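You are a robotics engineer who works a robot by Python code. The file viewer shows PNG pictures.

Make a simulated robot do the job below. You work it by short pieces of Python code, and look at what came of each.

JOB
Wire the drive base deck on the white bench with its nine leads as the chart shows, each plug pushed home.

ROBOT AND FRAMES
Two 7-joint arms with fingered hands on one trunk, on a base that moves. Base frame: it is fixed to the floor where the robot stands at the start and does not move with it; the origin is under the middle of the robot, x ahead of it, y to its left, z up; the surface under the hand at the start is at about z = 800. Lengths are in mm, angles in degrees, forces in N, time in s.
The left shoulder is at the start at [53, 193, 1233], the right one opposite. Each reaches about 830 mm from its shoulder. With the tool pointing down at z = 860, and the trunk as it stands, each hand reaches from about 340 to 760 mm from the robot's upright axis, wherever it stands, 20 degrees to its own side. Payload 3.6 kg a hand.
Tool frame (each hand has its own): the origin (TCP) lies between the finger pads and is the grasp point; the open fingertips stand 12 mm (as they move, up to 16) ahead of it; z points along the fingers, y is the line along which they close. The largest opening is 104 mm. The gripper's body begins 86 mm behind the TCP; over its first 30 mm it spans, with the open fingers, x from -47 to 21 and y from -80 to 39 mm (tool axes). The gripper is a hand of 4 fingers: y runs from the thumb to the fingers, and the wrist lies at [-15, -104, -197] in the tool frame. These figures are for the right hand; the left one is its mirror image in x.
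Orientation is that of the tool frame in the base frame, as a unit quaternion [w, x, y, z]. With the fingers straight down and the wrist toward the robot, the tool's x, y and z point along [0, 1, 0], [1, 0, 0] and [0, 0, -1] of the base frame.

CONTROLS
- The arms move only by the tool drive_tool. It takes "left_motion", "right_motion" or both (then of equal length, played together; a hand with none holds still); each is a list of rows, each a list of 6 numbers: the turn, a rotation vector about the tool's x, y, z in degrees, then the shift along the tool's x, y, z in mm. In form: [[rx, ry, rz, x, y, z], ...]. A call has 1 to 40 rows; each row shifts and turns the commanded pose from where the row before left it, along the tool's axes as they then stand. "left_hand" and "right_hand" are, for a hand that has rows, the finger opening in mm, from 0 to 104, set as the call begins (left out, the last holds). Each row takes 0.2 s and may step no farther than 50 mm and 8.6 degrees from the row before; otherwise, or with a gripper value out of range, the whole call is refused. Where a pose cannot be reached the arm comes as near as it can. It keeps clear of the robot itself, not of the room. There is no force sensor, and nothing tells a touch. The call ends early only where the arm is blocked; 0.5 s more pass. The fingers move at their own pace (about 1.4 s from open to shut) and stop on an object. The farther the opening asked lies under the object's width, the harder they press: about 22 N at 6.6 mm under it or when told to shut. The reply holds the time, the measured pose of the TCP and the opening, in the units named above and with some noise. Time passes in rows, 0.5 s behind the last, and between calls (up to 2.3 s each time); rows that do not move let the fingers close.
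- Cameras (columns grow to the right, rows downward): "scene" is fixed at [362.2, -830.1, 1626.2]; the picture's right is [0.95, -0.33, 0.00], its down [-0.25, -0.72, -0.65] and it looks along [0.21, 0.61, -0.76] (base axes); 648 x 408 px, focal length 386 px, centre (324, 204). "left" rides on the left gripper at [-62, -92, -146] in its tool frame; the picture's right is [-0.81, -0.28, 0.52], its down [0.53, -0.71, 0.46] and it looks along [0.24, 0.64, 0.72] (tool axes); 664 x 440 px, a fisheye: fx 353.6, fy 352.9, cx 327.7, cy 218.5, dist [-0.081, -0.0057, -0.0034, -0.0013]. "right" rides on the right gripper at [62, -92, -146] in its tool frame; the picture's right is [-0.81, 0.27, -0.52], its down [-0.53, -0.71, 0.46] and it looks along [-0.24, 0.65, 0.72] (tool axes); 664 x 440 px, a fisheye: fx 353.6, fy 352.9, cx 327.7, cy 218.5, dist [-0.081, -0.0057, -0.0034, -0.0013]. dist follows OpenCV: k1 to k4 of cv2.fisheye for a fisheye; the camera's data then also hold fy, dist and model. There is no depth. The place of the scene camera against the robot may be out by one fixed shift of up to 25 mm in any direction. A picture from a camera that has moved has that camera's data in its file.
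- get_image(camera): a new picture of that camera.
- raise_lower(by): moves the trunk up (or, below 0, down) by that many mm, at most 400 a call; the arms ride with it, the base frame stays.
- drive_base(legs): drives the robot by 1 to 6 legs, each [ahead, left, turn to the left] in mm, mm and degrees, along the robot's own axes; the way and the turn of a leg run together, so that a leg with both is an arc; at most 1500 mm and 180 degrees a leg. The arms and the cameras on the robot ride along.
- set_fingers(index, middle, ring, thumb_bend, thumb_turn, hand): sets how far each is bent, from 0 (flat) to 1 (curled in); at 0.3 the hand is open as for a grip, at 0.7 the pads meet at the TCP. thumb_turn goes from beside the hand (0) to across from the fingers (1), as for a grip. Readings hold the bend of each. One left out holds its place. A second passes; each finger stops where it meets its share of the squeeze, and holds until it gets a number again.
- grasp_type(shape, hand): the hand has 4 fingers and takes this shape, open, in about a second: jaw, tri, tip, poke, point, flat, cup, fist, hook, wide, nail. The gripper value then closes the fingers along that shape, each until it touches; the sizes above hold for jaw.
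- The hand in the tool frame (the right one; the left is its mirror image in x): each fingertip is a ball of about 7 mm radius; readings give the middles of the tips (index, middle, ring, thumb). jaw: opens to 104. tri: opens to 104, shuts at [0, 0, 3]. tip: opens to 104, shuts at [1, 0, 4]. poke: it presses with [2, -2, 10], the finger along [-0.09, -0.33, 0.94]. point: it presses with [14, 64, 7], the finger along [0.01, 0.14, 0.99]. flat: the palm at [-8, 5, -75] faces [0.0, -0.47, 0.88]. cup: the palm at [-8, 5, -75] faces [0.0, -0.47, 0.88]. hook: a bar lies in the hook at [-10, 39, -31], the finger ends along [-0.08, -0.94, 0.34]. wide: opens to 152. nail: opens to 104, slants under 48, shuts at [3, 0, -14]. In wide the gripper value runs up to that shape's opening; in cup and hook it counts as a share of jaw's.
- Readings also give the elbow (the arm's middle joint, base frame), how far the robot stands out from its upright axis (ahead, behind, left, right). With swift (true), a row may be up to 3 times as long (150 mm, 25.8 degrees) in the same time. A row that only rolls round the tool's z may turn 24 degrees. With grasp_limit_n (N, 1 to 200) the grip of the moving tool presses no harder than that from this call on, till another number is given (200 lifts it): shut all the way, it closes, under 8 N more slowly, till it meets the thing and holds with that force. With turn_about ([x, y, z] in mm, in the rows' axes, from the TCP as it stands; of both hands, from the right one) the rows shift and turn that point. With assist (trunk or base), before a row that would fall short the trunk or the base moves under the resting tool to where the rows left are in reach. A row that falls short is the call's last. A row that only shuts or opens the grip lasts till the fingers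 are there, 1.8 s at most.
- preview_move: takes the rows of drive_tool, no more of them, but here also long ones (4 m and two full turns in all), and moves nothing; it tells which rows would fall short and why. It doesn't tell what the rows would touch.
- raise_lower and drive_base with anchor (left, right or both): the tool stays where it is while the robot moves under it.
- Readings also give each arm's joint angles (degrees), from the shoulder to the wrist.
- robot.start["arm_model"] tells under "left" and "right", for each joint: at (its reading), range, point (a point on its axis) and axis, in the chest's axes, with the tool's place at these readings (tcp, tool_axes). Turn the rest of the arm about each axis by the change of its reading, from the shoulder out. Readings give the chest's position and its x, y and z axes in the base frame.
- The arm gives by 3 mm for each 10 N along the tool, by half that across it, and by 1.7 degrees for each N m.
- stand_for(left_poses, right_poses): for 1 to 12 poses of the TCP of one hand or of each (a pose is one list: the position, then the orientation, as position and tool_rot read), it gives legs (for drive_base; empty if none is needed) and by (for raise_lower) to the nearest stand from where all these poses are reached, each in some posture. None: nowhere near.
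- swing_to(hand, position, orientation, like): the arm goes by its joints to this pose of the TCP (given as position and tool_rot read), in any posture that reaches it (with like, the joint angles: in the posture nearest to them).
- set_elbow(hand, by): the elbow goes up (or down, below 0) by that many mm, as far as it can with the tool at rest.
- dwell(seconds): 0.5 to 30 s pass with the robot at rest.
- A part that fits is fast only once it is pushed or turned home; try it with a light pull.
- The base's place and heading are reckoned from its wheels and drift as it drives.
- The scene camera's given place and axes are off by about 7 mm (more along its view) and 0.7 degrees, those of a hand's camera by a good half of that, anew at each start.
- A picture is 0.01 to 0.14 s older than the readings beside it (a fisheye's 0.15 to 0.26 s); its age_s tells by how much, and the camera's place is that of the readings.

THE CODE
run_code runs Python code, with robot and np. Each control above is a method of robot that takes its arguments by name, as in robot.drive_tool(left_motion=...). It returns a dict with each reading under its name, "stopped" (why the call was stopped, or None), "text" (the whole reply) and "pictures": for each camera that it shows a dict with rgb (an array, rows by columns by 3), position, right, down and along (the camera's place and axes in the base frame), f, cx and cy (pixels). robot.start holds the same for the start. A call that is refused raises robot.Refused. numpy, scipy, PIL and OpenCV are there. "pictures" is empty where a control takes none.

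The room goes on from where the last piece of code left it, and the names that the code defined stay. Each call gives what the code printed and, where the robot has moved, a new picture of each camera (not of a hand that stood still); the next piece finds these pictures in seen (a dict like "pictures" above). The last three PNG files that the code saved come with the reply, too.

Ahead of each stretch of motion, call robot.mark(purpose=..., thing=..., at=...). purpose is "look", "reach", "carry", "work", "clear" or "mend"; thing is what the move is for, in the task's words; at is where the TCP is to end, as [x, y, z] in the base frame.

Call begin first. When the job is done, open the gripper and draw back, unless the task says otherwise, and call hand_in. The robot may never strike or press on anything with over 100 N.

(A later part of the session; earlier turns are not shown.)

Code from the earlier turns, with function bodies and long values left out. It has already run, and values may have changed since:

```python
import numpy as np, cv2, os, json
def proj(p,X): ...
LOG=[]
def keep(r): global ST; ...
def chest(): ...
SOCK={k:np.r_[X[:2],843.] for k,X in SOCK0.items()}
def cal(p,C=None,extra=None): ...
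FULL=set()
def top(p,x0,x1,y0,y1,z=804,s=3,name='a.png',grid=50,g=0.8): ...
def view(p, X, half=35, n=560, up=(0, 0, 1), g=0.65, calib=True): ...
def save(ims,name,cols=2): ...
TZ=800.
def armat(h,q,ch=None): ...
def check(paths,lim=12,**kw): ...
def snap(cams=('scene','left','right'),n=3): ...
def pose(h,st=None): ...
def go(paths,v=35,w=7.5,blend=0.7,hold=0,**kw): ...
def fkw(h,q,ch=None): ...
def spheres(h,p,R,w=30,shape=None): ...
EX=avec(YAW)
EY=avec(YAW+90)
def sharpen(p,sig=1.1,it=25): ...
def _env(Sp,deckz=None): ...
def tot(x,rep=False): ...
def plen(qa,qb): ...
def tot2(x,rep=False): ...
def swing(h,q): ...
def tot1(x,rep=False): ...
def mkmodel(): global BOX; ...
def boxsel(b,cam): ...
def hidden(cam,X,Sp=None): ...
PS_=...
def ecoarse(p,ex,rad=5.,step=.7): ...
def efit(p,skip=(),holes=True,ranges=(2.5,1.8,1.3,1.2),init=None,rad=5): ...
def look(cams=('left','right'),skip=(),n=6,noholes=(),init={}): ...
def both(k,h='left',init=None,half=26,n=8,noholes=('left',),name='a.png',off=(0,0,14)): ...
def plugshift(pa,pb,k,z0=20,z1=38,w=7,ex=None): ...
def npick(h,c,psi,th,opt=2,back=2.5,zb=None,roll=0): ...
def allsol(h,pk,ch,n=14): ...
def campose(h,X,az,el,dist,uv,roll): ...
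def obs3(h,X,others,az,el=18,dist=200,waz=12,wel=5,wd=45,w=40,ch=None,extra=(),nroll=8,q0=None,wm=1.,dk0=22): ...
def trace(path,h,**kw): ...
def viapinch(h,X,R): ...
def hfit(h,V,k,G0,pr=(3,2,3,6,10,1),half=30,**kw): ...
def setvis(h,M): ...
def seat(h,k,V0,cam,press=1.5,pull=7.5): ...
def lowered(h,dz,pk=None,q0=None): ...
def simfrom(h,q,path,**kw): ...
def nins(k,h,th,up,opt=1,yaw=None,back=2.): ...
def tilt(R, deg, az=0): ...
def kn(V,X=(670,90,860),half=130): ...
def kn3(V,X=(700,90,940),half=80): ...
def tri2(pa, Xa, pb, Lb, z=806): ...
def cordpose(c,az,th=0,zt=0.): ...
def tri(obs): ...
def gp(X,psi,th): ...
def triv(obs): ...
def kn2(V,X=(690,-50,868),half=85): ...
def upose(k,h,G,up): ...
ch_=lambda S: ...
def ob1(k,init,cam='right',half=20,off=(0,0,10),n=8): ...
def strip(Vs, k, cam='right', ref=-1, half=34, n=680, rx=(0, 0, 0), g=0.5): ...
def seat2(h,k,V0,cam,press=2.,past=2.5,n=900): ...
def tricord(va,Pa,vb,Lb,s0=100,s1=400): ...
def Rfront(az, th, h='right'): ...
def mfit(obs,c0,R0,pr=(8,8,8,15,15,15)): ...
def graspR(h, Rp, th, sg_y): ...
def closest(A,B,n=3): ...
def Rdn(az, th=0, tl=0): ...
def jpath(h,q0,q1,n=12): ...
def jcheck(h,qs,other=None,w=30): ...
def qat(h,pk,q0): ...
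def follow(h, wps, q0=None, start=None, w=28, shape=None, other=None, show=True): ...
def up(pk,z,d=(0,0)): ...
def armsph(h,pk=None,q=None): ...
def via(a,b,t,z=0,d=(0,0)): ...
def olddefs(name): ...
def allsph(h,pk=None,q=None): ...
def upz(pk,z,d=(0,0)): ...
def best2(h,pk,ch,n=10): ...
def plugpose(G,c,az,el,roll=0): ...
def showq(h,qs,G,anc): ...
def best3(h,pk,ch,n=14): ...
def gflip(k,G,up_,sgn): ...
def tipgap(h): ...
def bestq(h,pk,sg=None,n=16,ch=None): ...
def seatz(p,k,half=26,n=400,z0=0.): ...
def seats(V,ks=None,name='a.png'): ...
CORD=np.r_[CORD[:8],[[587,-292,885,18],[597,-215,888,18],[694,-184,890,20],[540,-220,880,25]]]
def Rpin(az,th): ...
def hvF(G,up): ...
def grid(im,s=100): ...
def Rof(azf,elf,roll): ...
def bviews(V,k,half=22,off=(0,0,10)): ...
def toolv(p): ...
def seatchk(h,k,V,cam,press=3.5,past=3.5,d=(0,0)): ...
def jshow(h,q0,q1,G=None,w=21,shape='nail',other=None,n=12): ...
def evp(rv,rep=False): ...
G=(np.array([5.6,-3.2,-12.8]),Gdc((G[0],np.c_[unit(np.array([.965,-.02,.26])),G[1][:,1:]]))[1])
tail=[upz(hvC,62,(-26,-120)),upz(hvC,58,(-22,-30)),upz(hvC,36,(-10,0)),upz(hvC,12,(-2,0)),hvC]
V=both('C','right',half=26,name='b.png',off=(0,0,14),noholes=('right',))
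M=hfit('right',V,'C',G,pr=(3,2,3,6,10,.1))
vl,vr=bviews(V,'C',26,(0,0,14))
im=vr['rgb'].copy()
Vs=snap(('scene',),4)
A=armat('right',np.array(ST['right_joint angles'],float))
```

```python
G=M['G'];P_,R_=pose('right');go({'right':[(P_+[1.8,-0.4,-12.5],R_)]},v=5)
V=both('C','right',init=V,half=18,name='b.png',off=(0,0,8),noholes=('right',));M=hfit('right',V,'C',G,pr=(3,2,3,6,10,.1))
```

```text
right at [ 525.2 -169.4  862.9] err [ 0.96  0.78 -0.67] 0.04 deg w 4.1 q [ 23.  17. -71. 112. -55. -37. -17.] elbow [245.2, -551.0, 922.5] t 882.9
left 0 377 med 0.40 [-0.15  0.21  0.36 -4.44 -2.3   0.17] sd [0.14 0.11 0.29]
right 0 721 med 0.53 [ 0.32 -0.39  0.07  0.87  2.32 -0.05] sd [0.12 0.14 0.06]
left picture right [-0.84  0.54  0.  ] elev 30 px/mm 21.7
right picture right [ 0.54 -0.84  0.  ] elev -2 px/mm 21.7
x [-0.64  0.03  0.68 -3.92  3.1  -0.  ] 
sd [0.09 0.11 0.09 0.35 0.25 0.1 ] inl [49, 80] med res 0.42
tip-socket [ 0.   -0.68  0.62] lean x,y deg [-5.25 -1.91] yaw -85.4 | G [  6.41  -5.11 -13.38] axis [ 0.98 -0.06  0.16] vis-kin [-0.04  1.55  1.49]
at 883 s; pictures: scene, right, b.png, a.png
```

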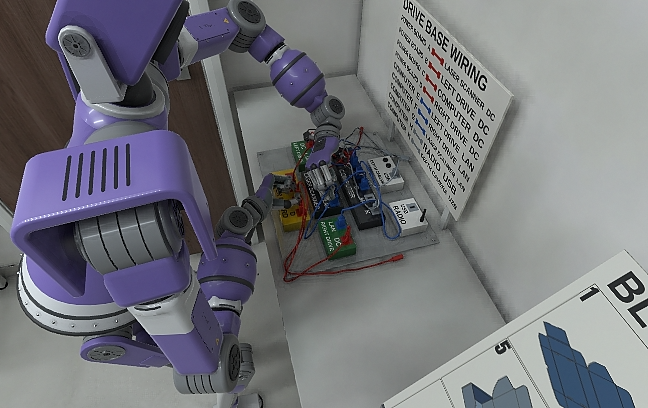

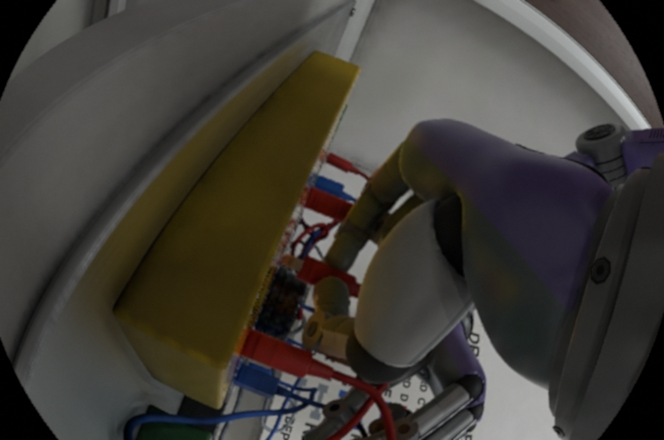

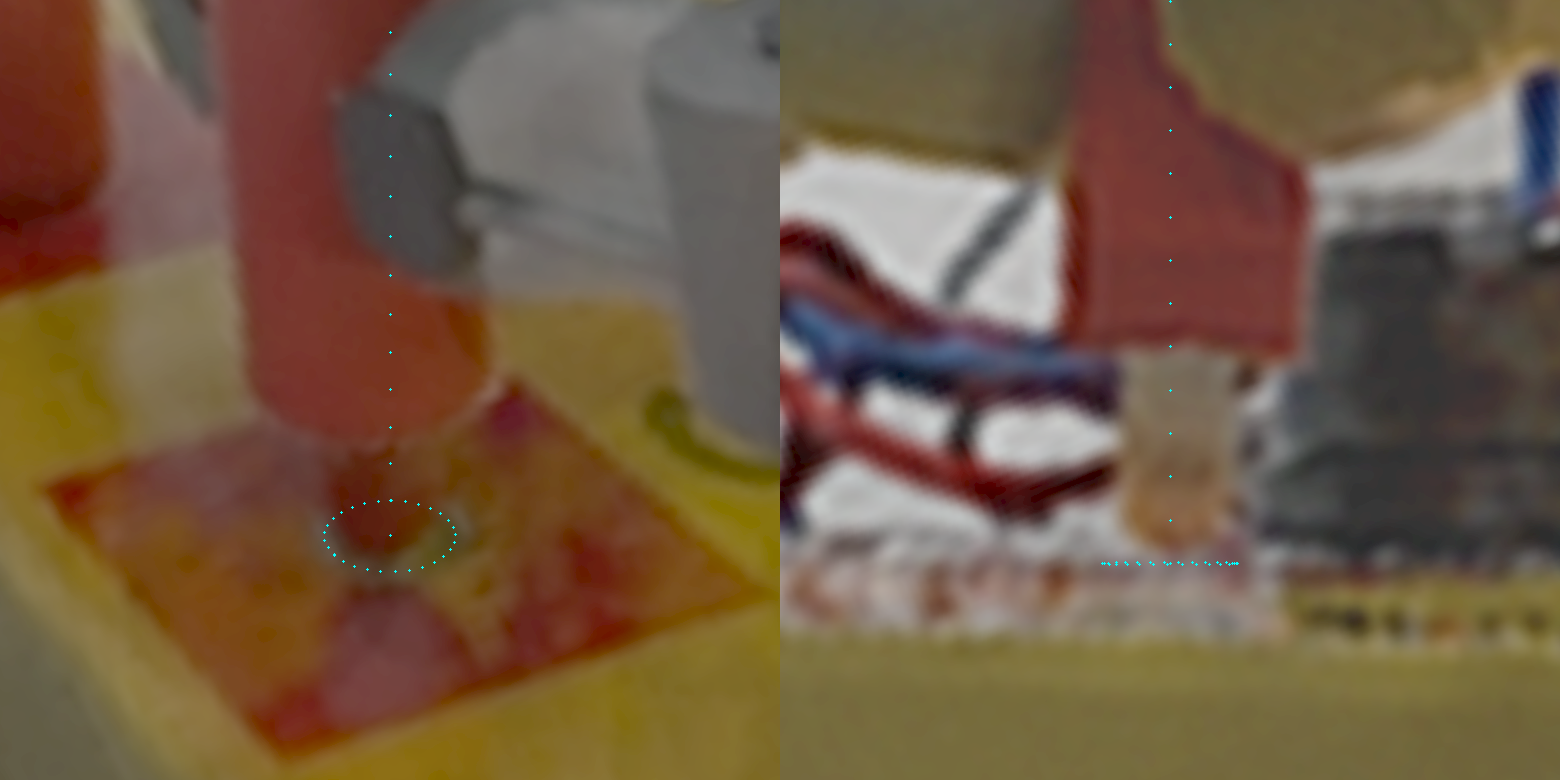

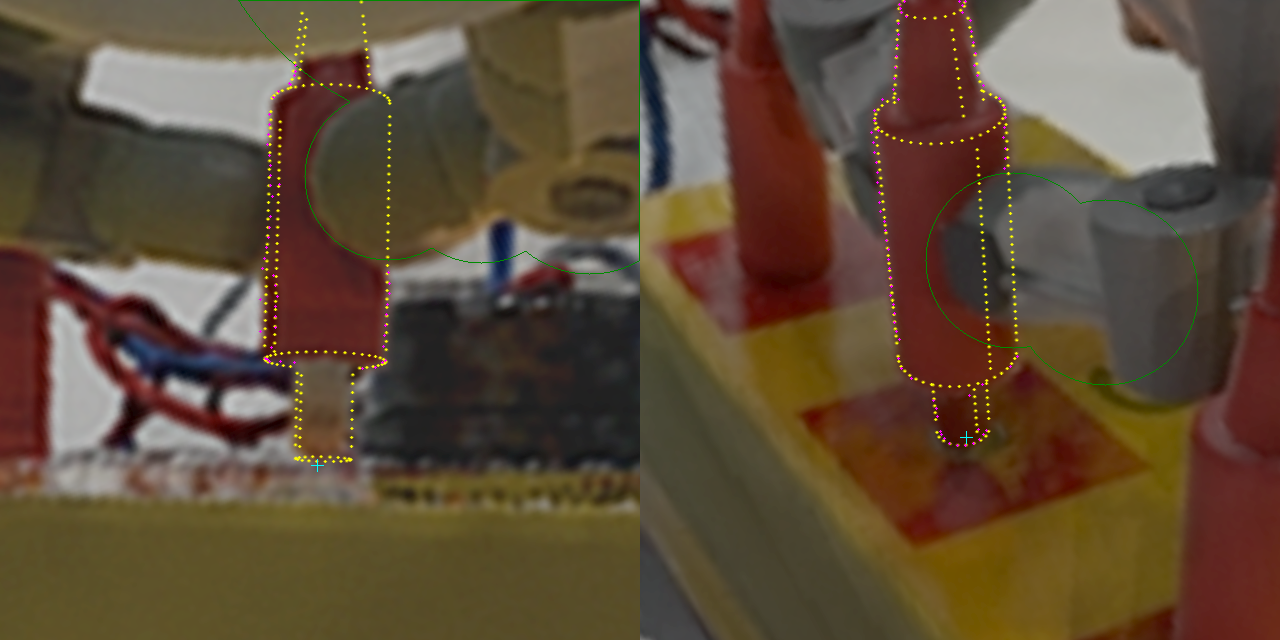

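```python
robot.mark(purpose='work',thing='push red plug home in power board port C',at=[523,-171,852])
G=M['G'];P_,R_=pose('right');go({'right':[(P_+[-0.2,0.3,-0.6],R_),(P_+[-0.3,0.3,-3.5],R_),(P_+[-1.8,0,-6.3],R_)]},v=2,blend=.2)
V=both('C','right',init=V,half=18,name='b.png',off=(0,0,8),noholes=('right',));M=hfit('right',V,'C',G,pr=(3,2,3,6,10,.1));print(ST['right_fingertips'])
```

```text
right at [ 522.5 -170.5  858.5] err [ 0.06 -0.32  1.23] 0.04 deg w 4.2 q [ 23.  17. -71. 112. -57. -37. -15.] elbow [246.5, -554.6, 923.7] t 884.4
left 0 366 med 0.39 [-0.1   0.15  0.35 -4.36 -2.17  0.44] sd [0.14 0.11 0.3 ]
right 0 807 med 0.51 [0.48 0.53 0.26 2.55 3.24 0.37] sd [0.13 0.16 0.07]
left picture right [-0.84  0.54  0.  ] elev 30 px/mm 21.7
right picture right [ 0.54 -0.84  0.  ] elev -4 px/mm 21.7
x [-0.62 -0.76 -1.53 -3.38 -3.23 -0.  ] 
sd [0.1  0.11 0.1  0.41 0.32 0.1 ] inl [49, 66] med res 0.43
tip-socket [-1.39 -2.26 -4.96] lean x,y deg [-2.9  -5.08] yaw -84.8 | G [  6.01  -5.83 -15.  ] axis [ 0.97 -0.12  0.22] vis-kin [ 1.83  3.1  -0.73]
[[3.6, 7.8, -13.0], [-7.9, -2.9, -58.0], [-24.9, -4.2, -65.1], [2.4, -11.5, -14.9]]
at 884 s; pictures: scene, right, b.png, a.png
```

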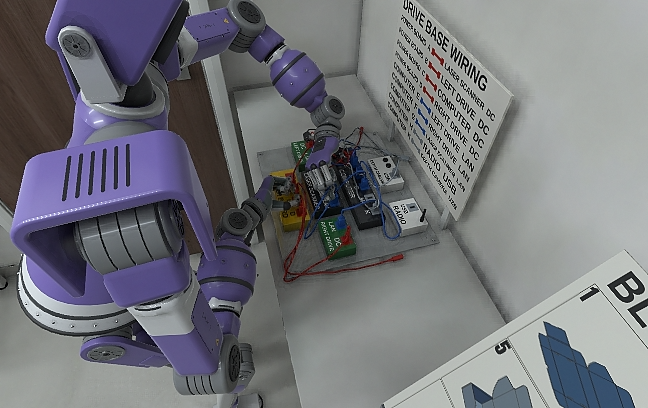

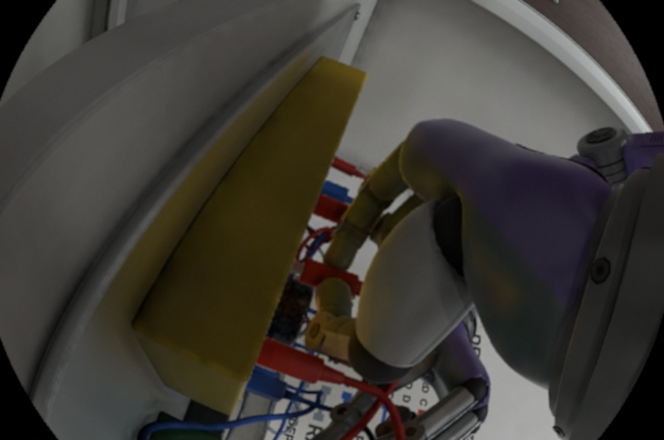

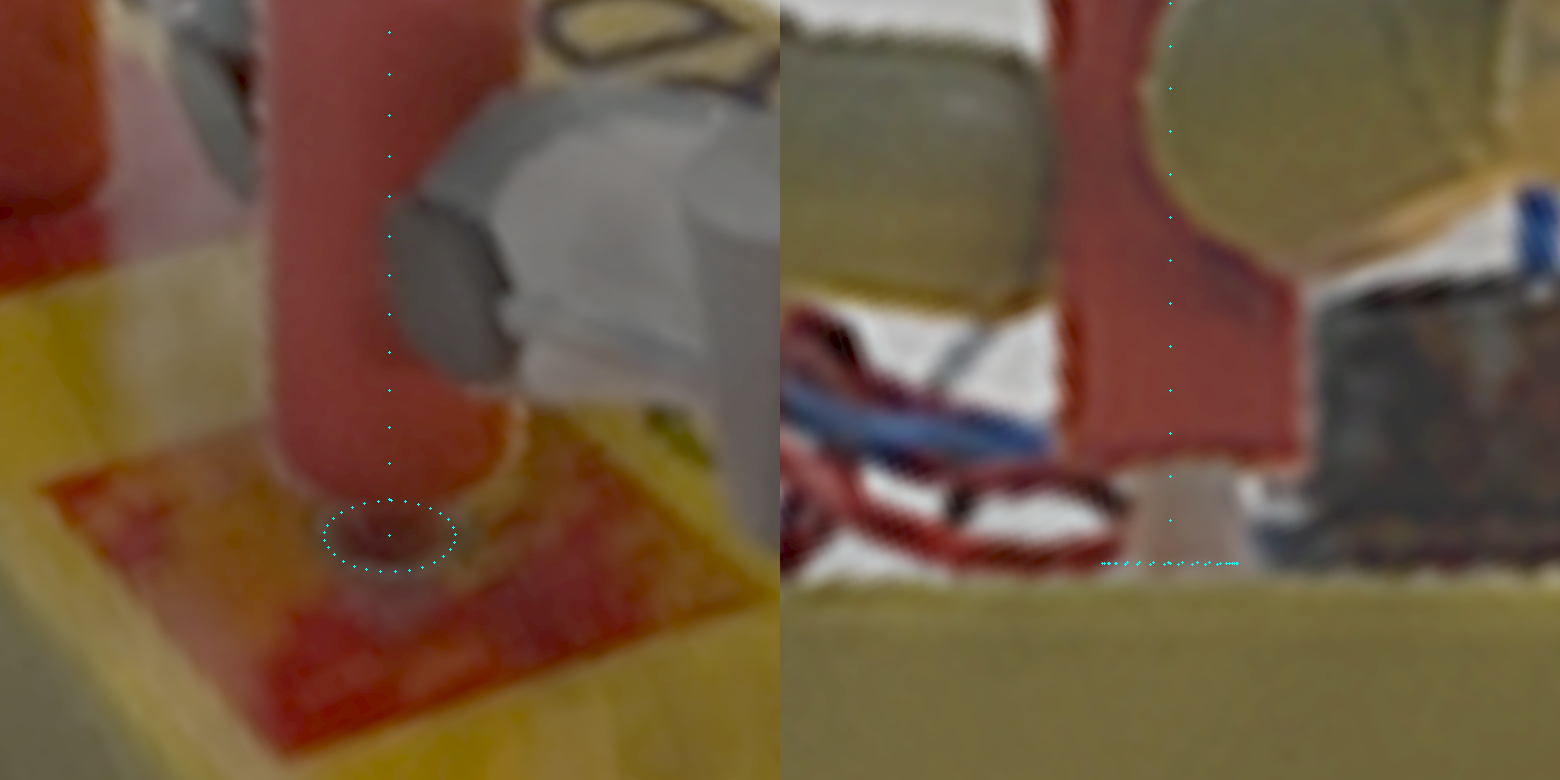

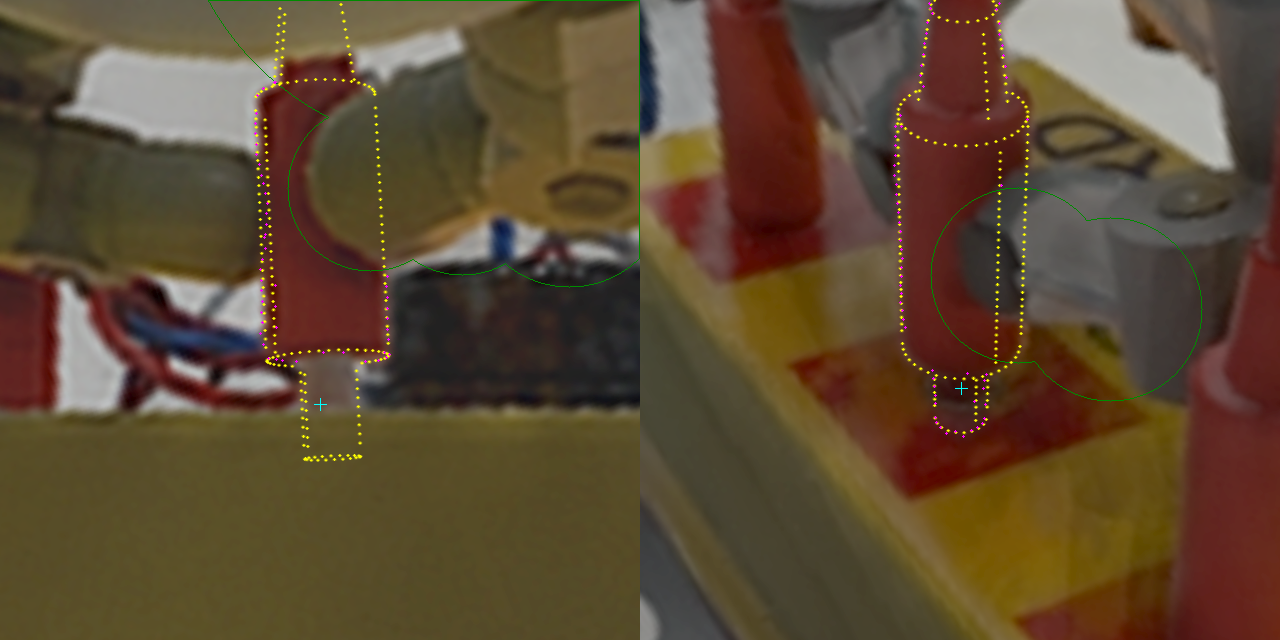

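```python
P_,R_=pose('right');go({'right':[(P_+[-0.6,-0.8,-7.5],R_)]},v=2.5)
V=look(('left',),skip=('C',),n=6,init={'left':V['left']['pnp']});x,im=seatz(V['left'],'C');print(x,ST['right_fingertips'])
Va,Vb=seatchk('right','C',V,'left',press=3)
```

```text
right at [ 522.9 -170.4  851.5] err [1.06 0.58 1.73] 0.27 deg w 4.0 q [ 23.  17. -71. 110. -58. -36. -13.] elbow [243.7, -552.3, 921.2] t 885.7
left 0 351 med 0.46 [-0.17  0.18  0.4  -4.61 -2.26  0.16] sd [0.19 0.12 0.34]
[-0.3   0.15  0.15] [[3.6, 7.8, -13.0], [-7.9, -2.9, -58.0], [-24.9, -4.2, -65.1], [1.2, -11.1, -15.1]]
right at [ 522.  -170.5  851. ] err [0.16 0.48 4.23] 0.37 deg w 3.9 q [ 22.  17. -70. 110. -59. -36. -13.] elbow [241.7, -551.6, 923.1] t 886.6
left 0 350 med 0.45 [-0.11  0.09  0.35 -4.41 -2.24  0.57] sd [0.17 0.12 0.32]
pressed [-0.2   0.09 -0.01] [[3.6, 7.8, -13.0], [-7.9, -2.9, -58.0], [-24.9, -4.2, -65.1], [1.2, -11.1, -15.1]]
right at [ 522.6 -172.8  853.4] err [ 0.76 -1.82 -1.1 ] 0.18 deg w 3.7 q [ 22.  17. -71. 111. -58. -36. -14.] elbow [242.9, -553.7, 924.7] t 888.1
left 0 351 med 0.38 [-0.08  0.06  0.34 -4.86 -2.42  0.54] sd [0.15 0.11 0.3 ]
pulled [ 0.15 -0.03  0.2 ] [[3.6, 7.8, -13.0], [-7.9, -2.9, -58.0], [-24.9, -4.2, -65.1], [3.3, -11.5, -14.9]]
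at 888 s; pictures: scene, right, a.png
```

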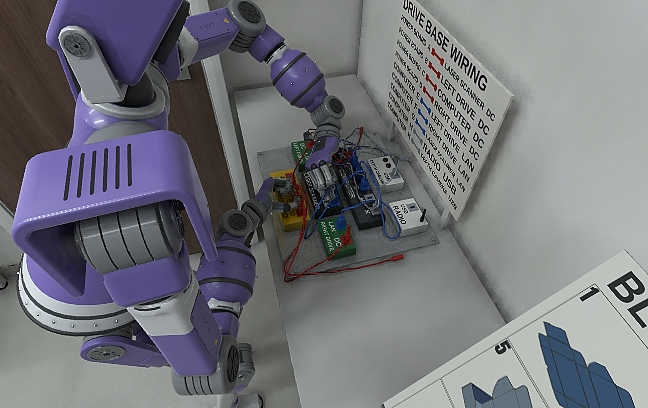

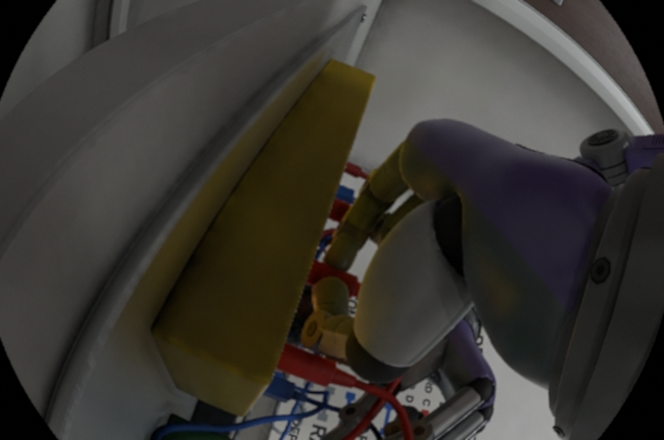

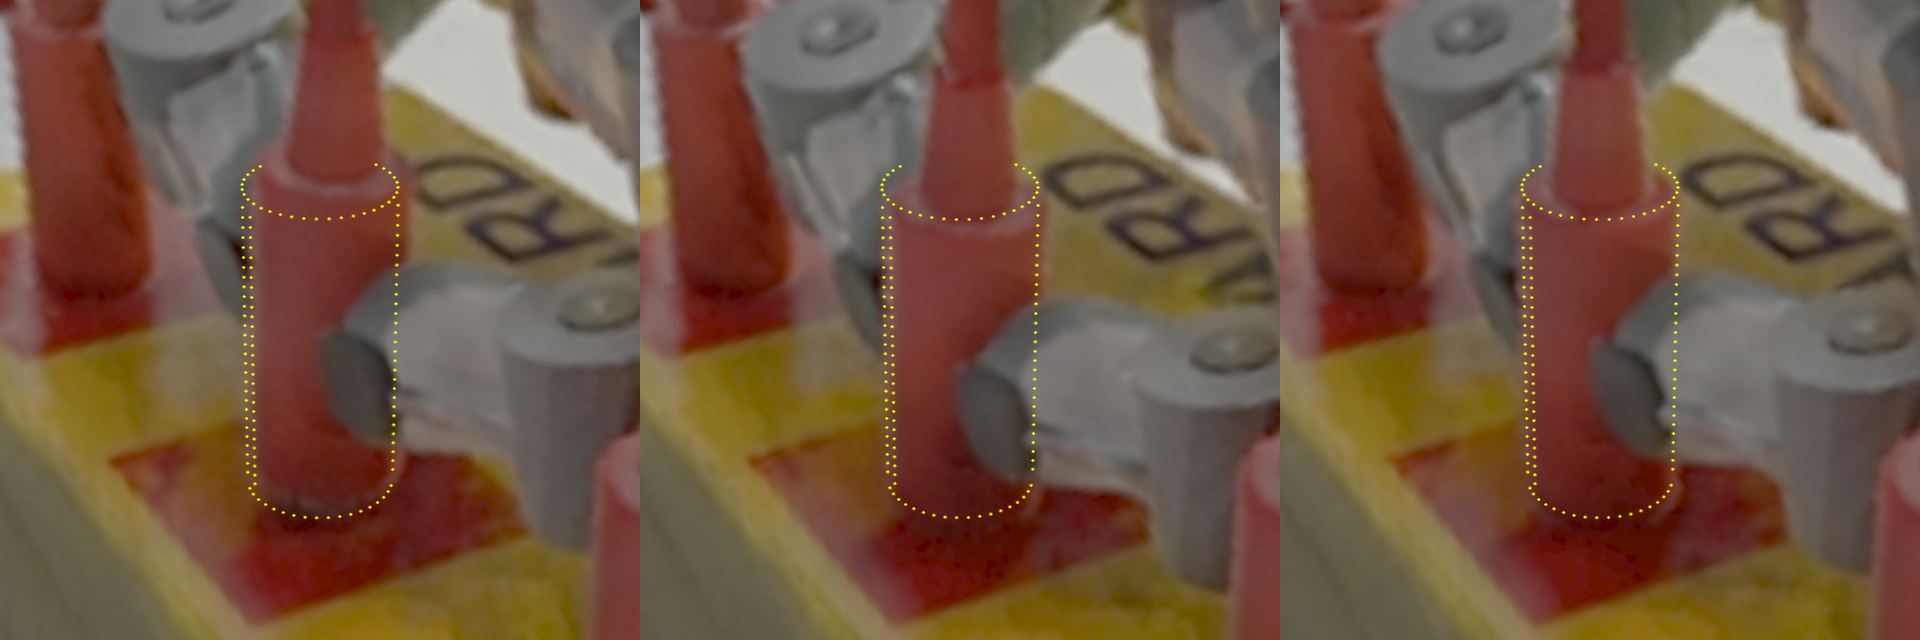

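```python
FULL.add('C');mkmodel()
p0=pose('right');a1=upz(p0,6,(-22,1.5));a2=upz(p0,55,(-36,-8));a3=upz(p0,72,(-25,-130))
robot.mark(purpose='clear',thing='red plug in power board port C',at=a3[0].round().tolist())
r=keep(robot.drive_tool(right_motion=[[0,0,0,0,1.5,0]],right_hand=15))
go({'right':[a1,a2]},v=14,blend=.4)
V=look(n=6,noholes=('right',));seats(V,['C','D','B'],name='c.png')
Vs=snap(('scene',),5);top(Vs['scene'],380,900,-600,260,z=806,s=2,name='b.png')
```

```text
right at [ 485.3 -176.3  909.2] err [-0.54  2.68 -0.3 ] 0.09 deg w 15.3 q [ 21.  19. -75. 124. -53. -45. -25.] elbow [230.9, -561.0, 924.3] t 890.8
left 0 394 med 0.31 [-0.02  0.26  0.04 -3.15 -2.47  0.84] sd [0.13 0.1  0.26]
right 0 627 med 0.54 [ 0.02  0.03  0.06  0.32  3.05 -1.51] sd [0.23 0.18 0.2 ]
C left [ 0.03 -0.04 -0.04] dist 156 el 32
D left [ 0.72 -0.32  1.88] dist 192 el 26
B left [-0.16  0.24  0.84] dist 127 el 41
C right [-0.28  0.44  1.23] dist 209 el 12
D right [ 0.1  -0.33  1.34] dist 190 el 14
B right [-0.24  0.23  1.64] dist 235 el 11
at 891 s; pictures: scene, right, c.png, b.png
```

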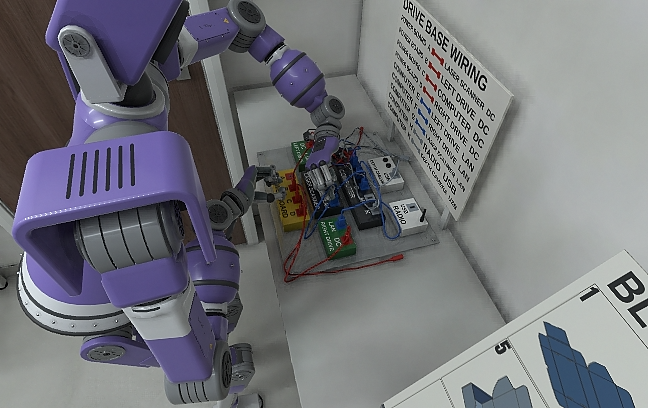

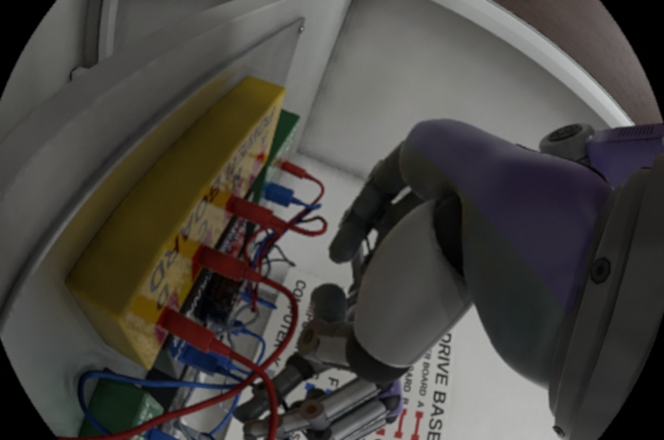

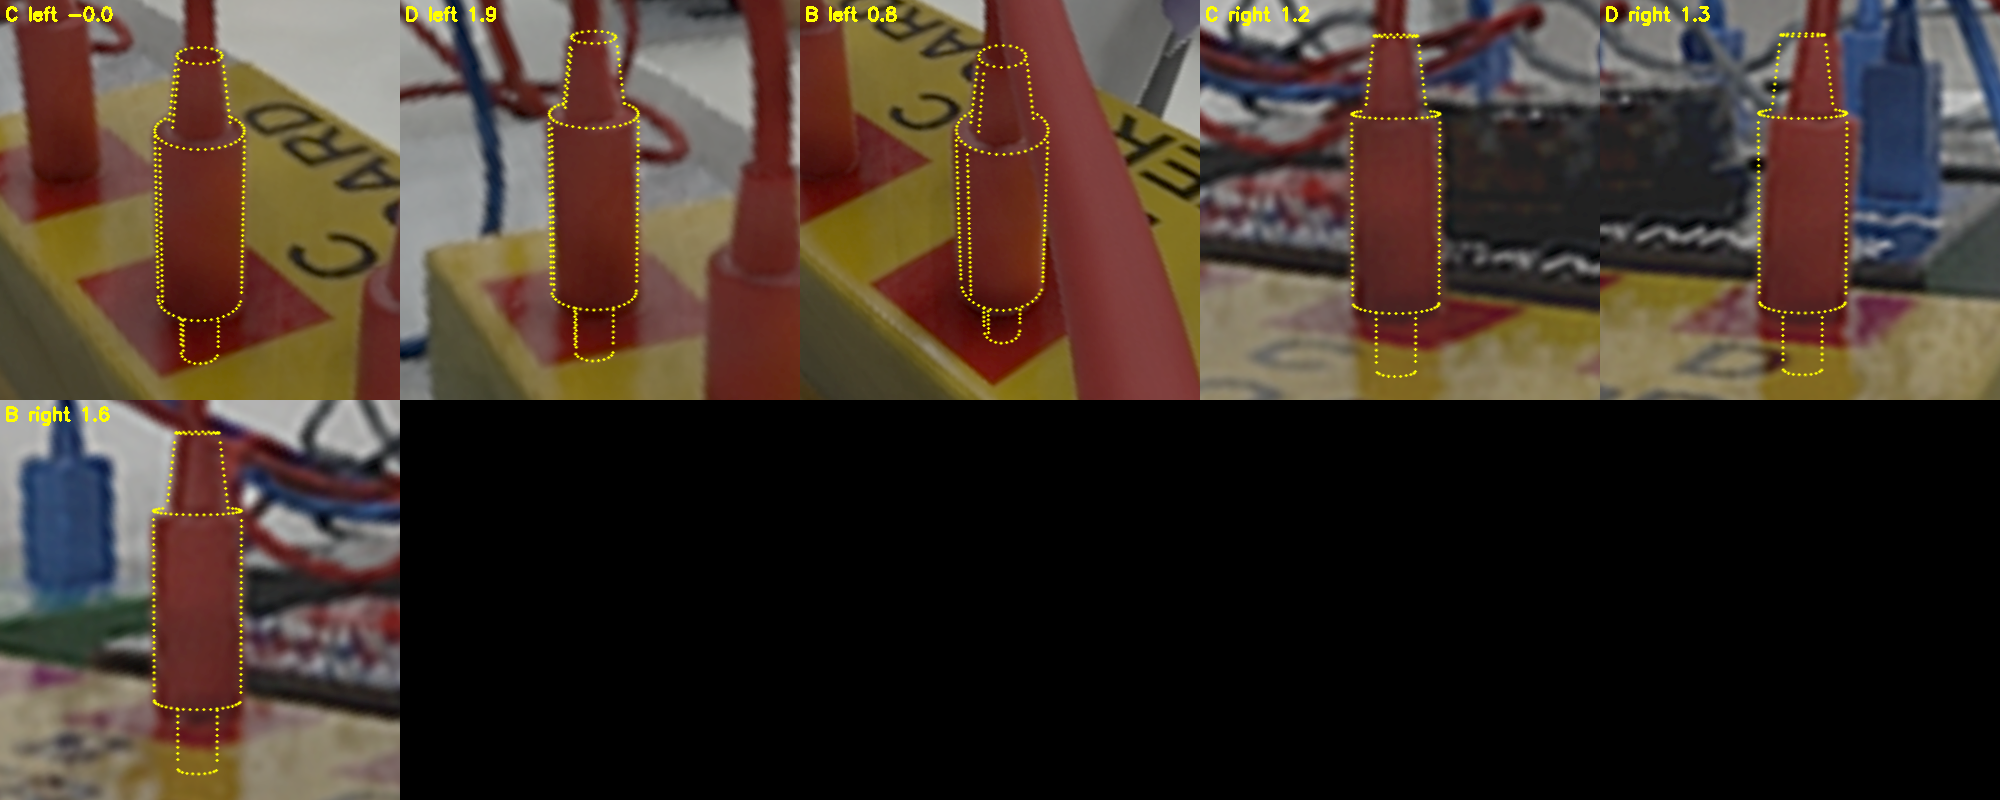

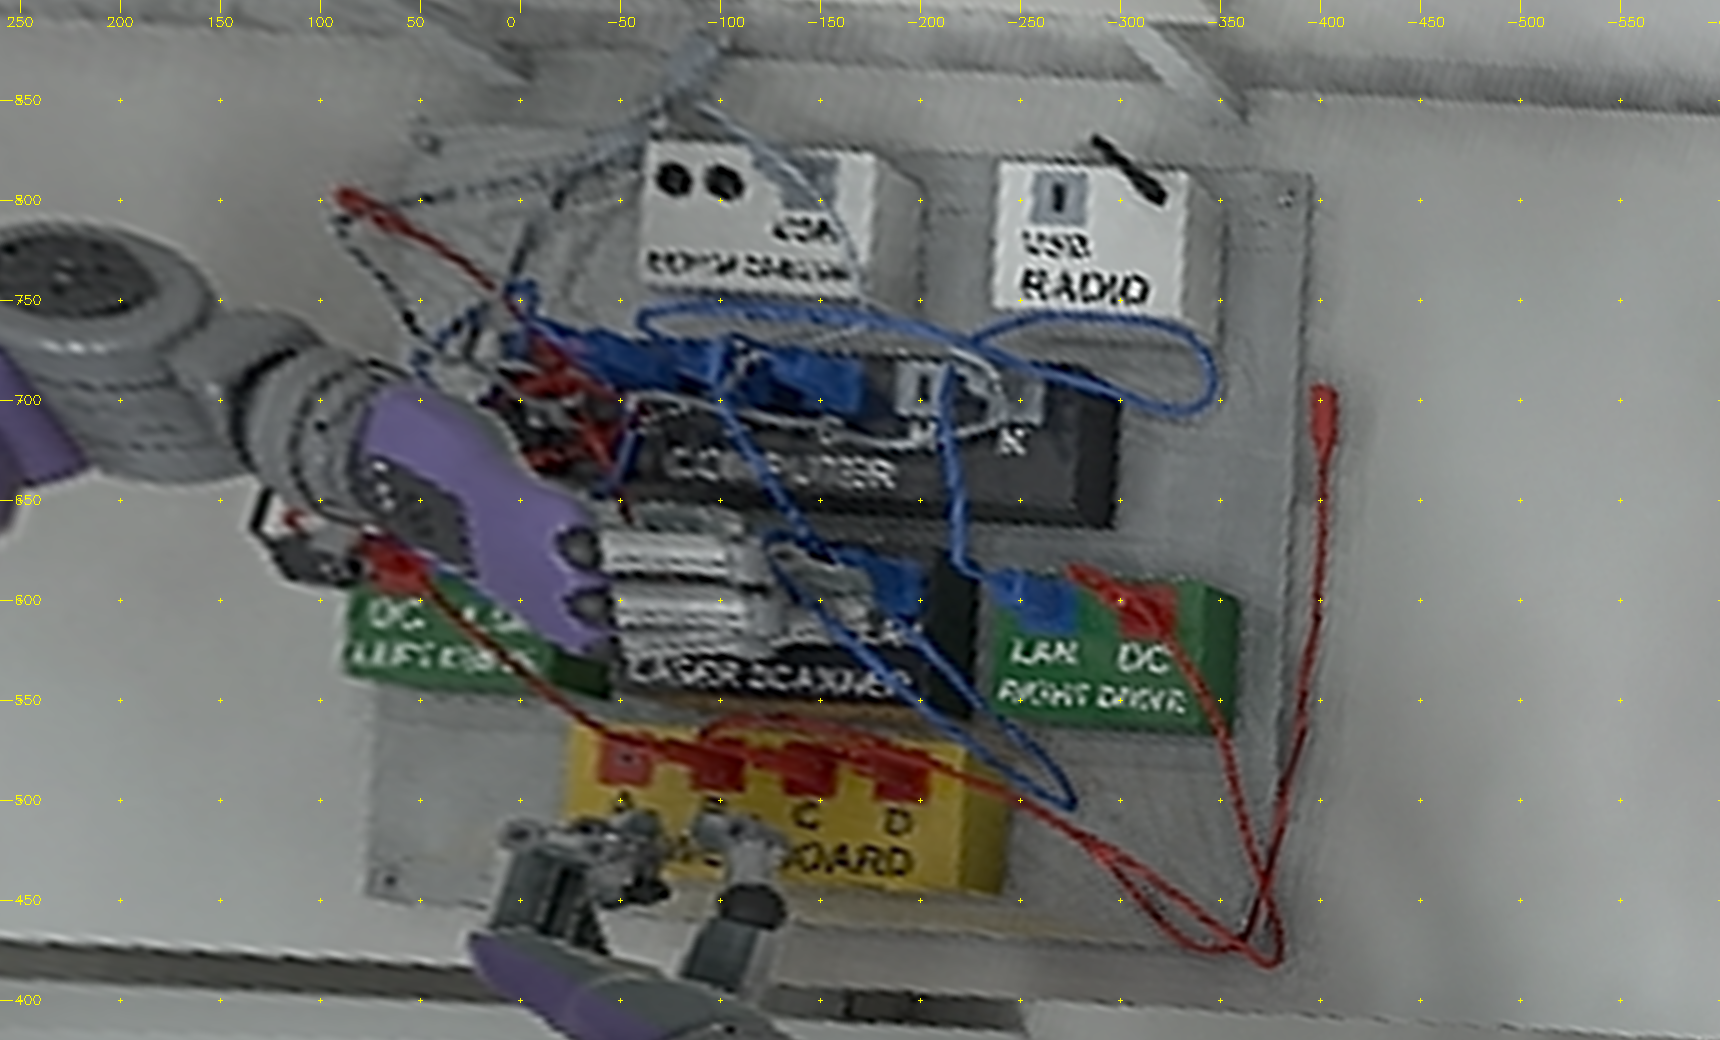

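```python
SR=np.r_[spheres('right',*pose('right'),15,'nail'),armat('right',np.array(ST['right_joint angles'],float))]
for c_,ps in (((715,150),85),((795,72),55)):
    for opt in (2,):
        pk=npick('left',(*c_,0),ps,15,opt=opt,back=2.5,zb=TZ+6.5);print(c_,ps,pk[1][:,1].round(2),best3('left',pk,chest()))
print('R2a by left',best3('left',npick('left',(693,-430,0),-2,22,opt=2,back=2.5,zb=TZ+6.5),chest()))
oL=obs3('left',np.array([700,-20,850.]),[SR,CORD],az=-75,el=52,dist=190,waz=35,wel=8,wm=1.)
```

```text
(715, 150) 85 [-1.    0.09  0.  ] none
(795, 72) 55 [-0.82  0.57  0.  ] none
R2a by left none
J 1.3 az/el/d -78 52 189 uv [482. 205.] tcp [773. -29. 904.] cam [675.  94. 998.] q [ 115.   45. -132.   58.   -4.   54.   40.] elbow [ 473.  101. 1220.] env 59 deck 55 other 34 body 251 turn 44
J 1.2 az/el/d -72 52 190 uv [491. 264.] tcp [761. -36. 912.] cam [663.  92. 999.] q [ 113.   46. -131.   57.    1.   58.   45.] elbow [ 468.  106. 1214.] env 65 deck 54 other 35 body 253 turn 45
J 1.4 az/el/d -66 52 199 uv [486. 205.] tcp [763. -26. 924.] cam [ 650.   92. 1007.] q [ 120.   53. -132.   74.   -9.   41.   37.] elbow [ 439.  135. 1239.] env 75 deck 56 other 34 body 261 turn 47
at 891 s; pictures: none, as the robot has not moved
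```

```python
pL=pose('left');OLk=upz(oL[2],22,(-10,0))
robot.mark(purpose='look',thing='tangle of red and grey leads at the computer',at=OLk[0].round().tolist())
P={'left':[upz(pL,6,(-3,42)),upz(pL,50,(5,70)),via(upz(pL,50,(5,70)),OLk,.5,25),OLk],'right':[upz(pose('right'),12,(5,-50)),a3]}
if check(P): go(P,v=28,left_hand=25)
V=look(n=8,noholes=('right',))
va=view(cal(V['left'],extra=V['left']['pnp']),[700,-10,850],130,1500,calib=False,g=.6,up=(1,0,0));save([grid(va['rgb'])],'a.png',1);VK=V
```

```text
left max err 0.0 q end [ 117.   50. -131.   64.   -2.   56.   48.] elbow [ 455.  120. 1230.] wrist [ 709.  116. 1092.]
  clear {'left': 198, 'door': 109, 'back': 119, 'chart': 76, 'poster': 480, 'bench': 88, 'deck': 10} q6 max 67 worst elbow y 158
right max err 0.2 q end [ 18.  44. -66. 139. -51. -39. -15.] elbow [ 226. -686.  988.] wrist [ 312. -410.  990.]
  clear {'left': 552, 'door': 435, 'back': 387, 'chart': 345, 'poster': 120, 'bench': 89, 'deck': 27} q6 max 45 worst elbow y -699
rows 12 between arms 57
left at [752.2 -36.5 932.6] err [ 1.52 -0.18 -1.  ] 0.45 deg w 23.3 q [ 115.   51. -125.   63.   -8.   57.   51.] elbow [450.2, 123.4, 1220.2] t 893.8
right at [ 496.8 -299.7  926.9] err [-0.04  1.28  0.4 ] 0.19 deg w 15.3 q [ 18.  44. -66. 140. -51. -39. -15.] elbow [224.7, -686.5, 984.4] t 893.8
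left 1 921 med 0.36 [-0.22 -0.07 -0.51 -1.9  -1.97  1.11] sd [0.2  0.13 0.21]
right 0 676 med 0.42 [ 0.13 -0.05  0.09 -1.49  3.44  0.59] sd [0.24 0.24 0.2 ]
at 894 s; pictures: scene, right, left, a.png
```

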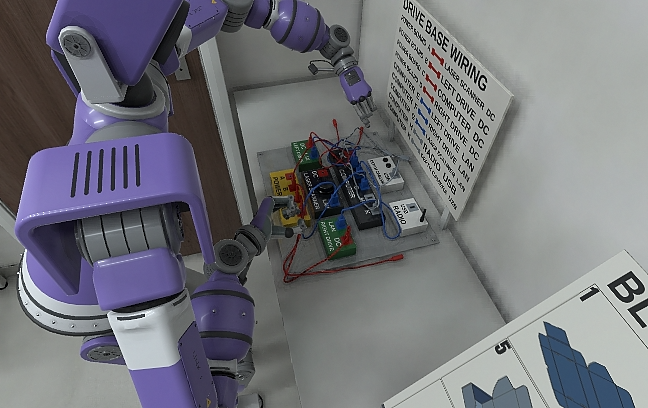

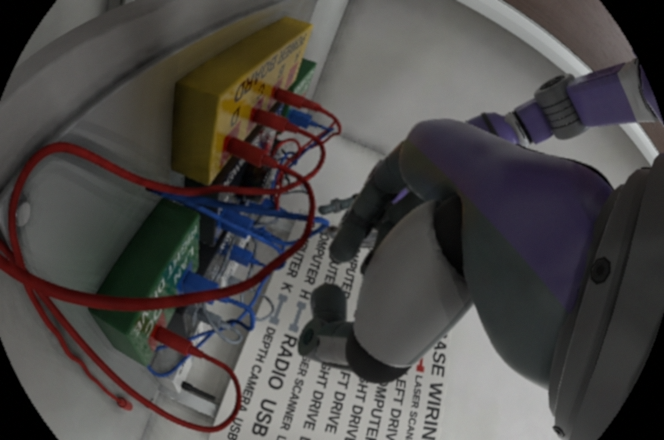

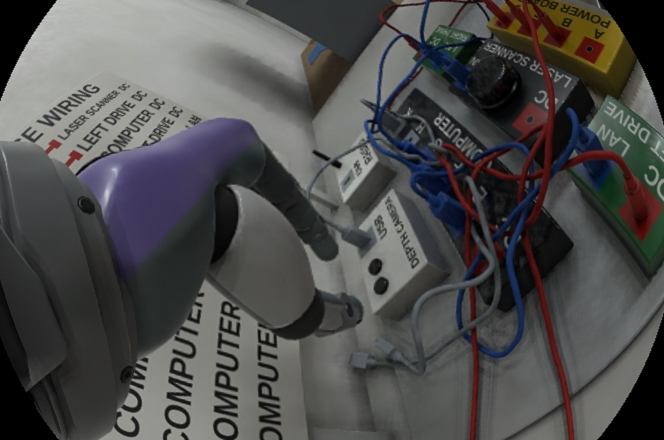

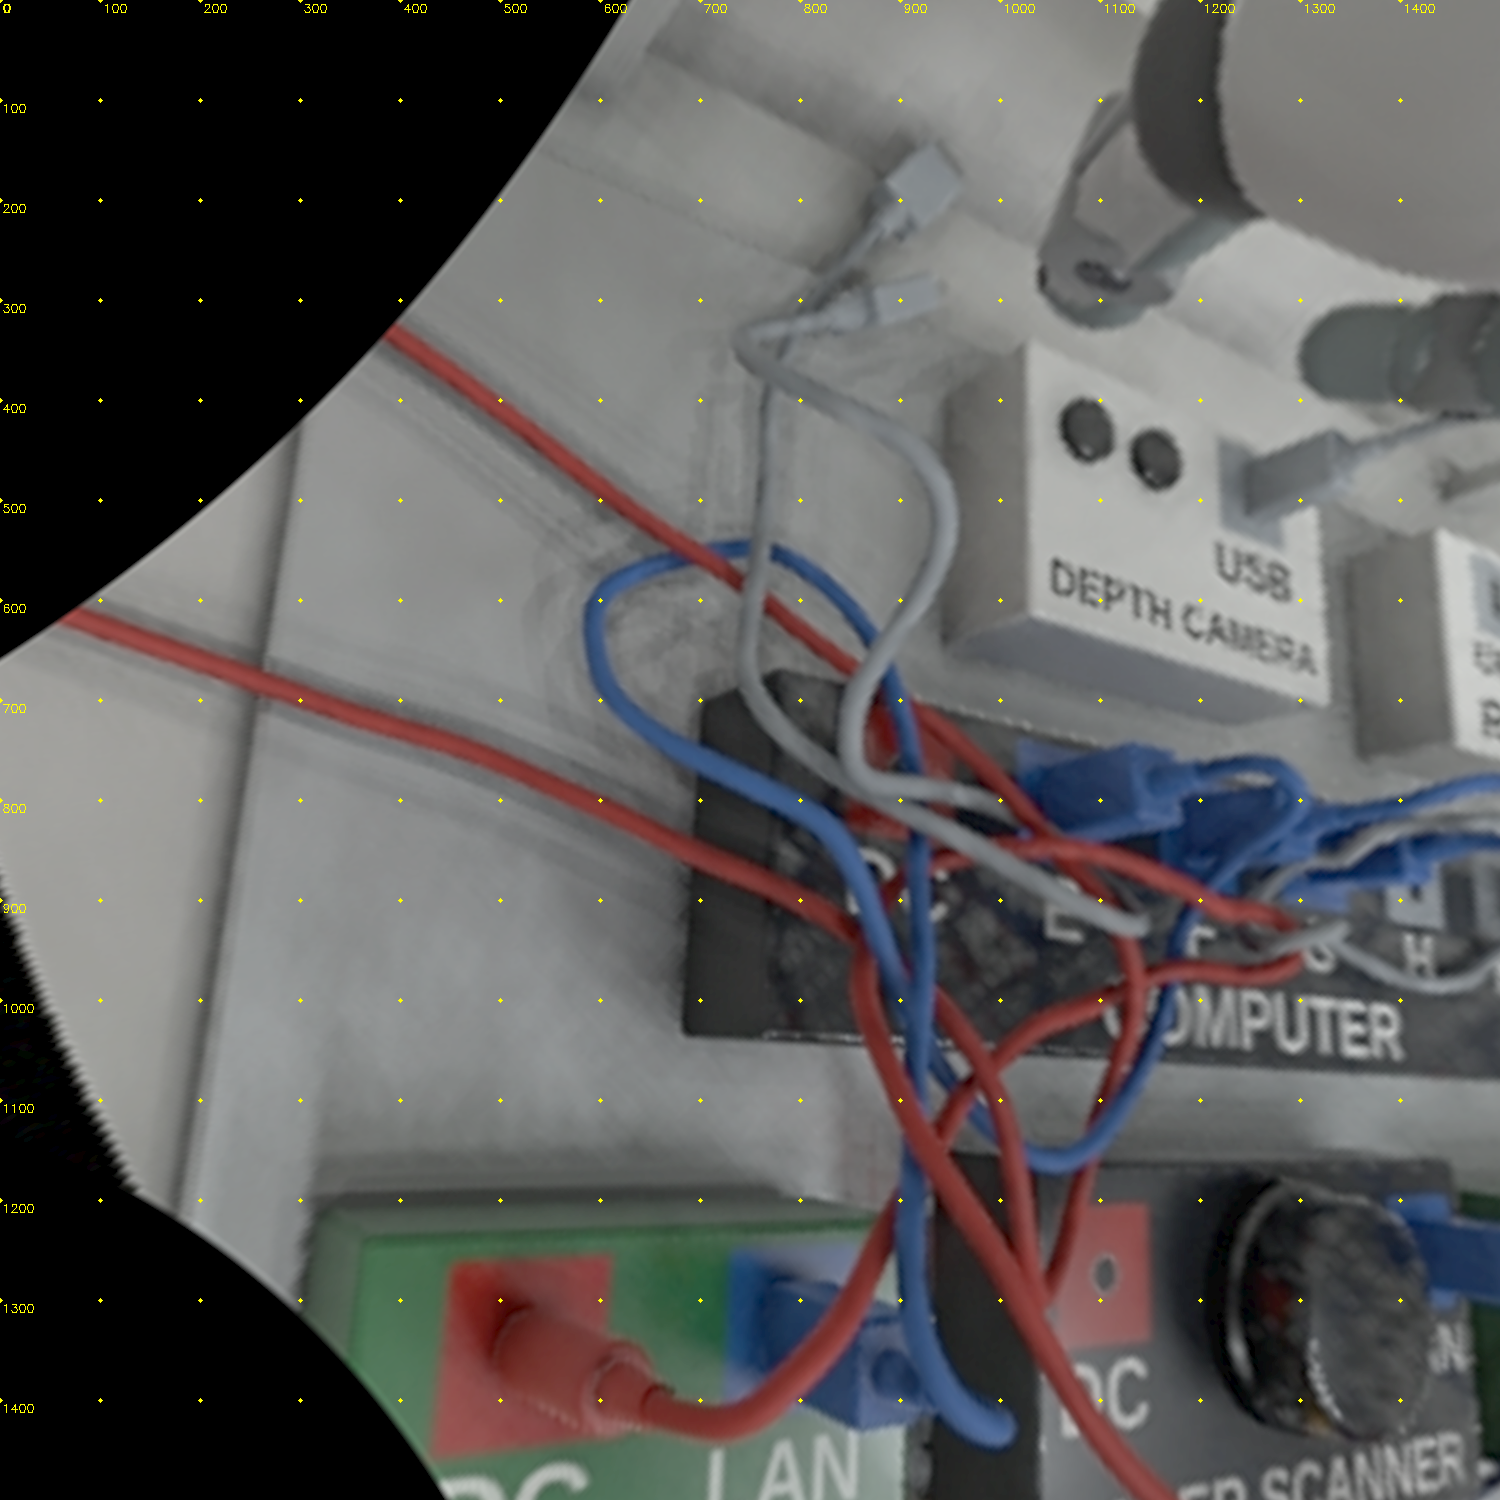

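```python
VK=look(n=14,noholes=('right',),init={c:V[c]['pnp'] for c in V});Vs=snap(('scene',),10)
pl=sharpen(VK['left'],1.0,10)
va=view(cal(pl,extra=pl['pnp']),[672,-38,858],68,1400,calib=False,g=.6,up=(1,0,0));save([grid(va['rgb'])],'a.png',1)
vs_=view(Vs['scene'],[690,-30,858],105,950,g=.7,up=(1,0,0));pr_=sharpen(VK['right'],1.,14);vr=view(cal(pr_,extra=pr_['pnp']),[680,-35,862],85,950,calib=False,g=.6)
save([grid(vs_['rgb']),grid(vr['rgb'])],'b.png')
```

```text
left 1 923 med 0.35 [-0.22 -0.07 -0.51 -1.91 -1.97  1.11] sd [0.2  0.13 0.21]
right 0 673 med 0.43 [ 0.13 -0.05  0.1  -1.46  3.44  0.55] sd [0.23 0.23 0.2 ]
at 894 s; pictures: a.png, b.png
```

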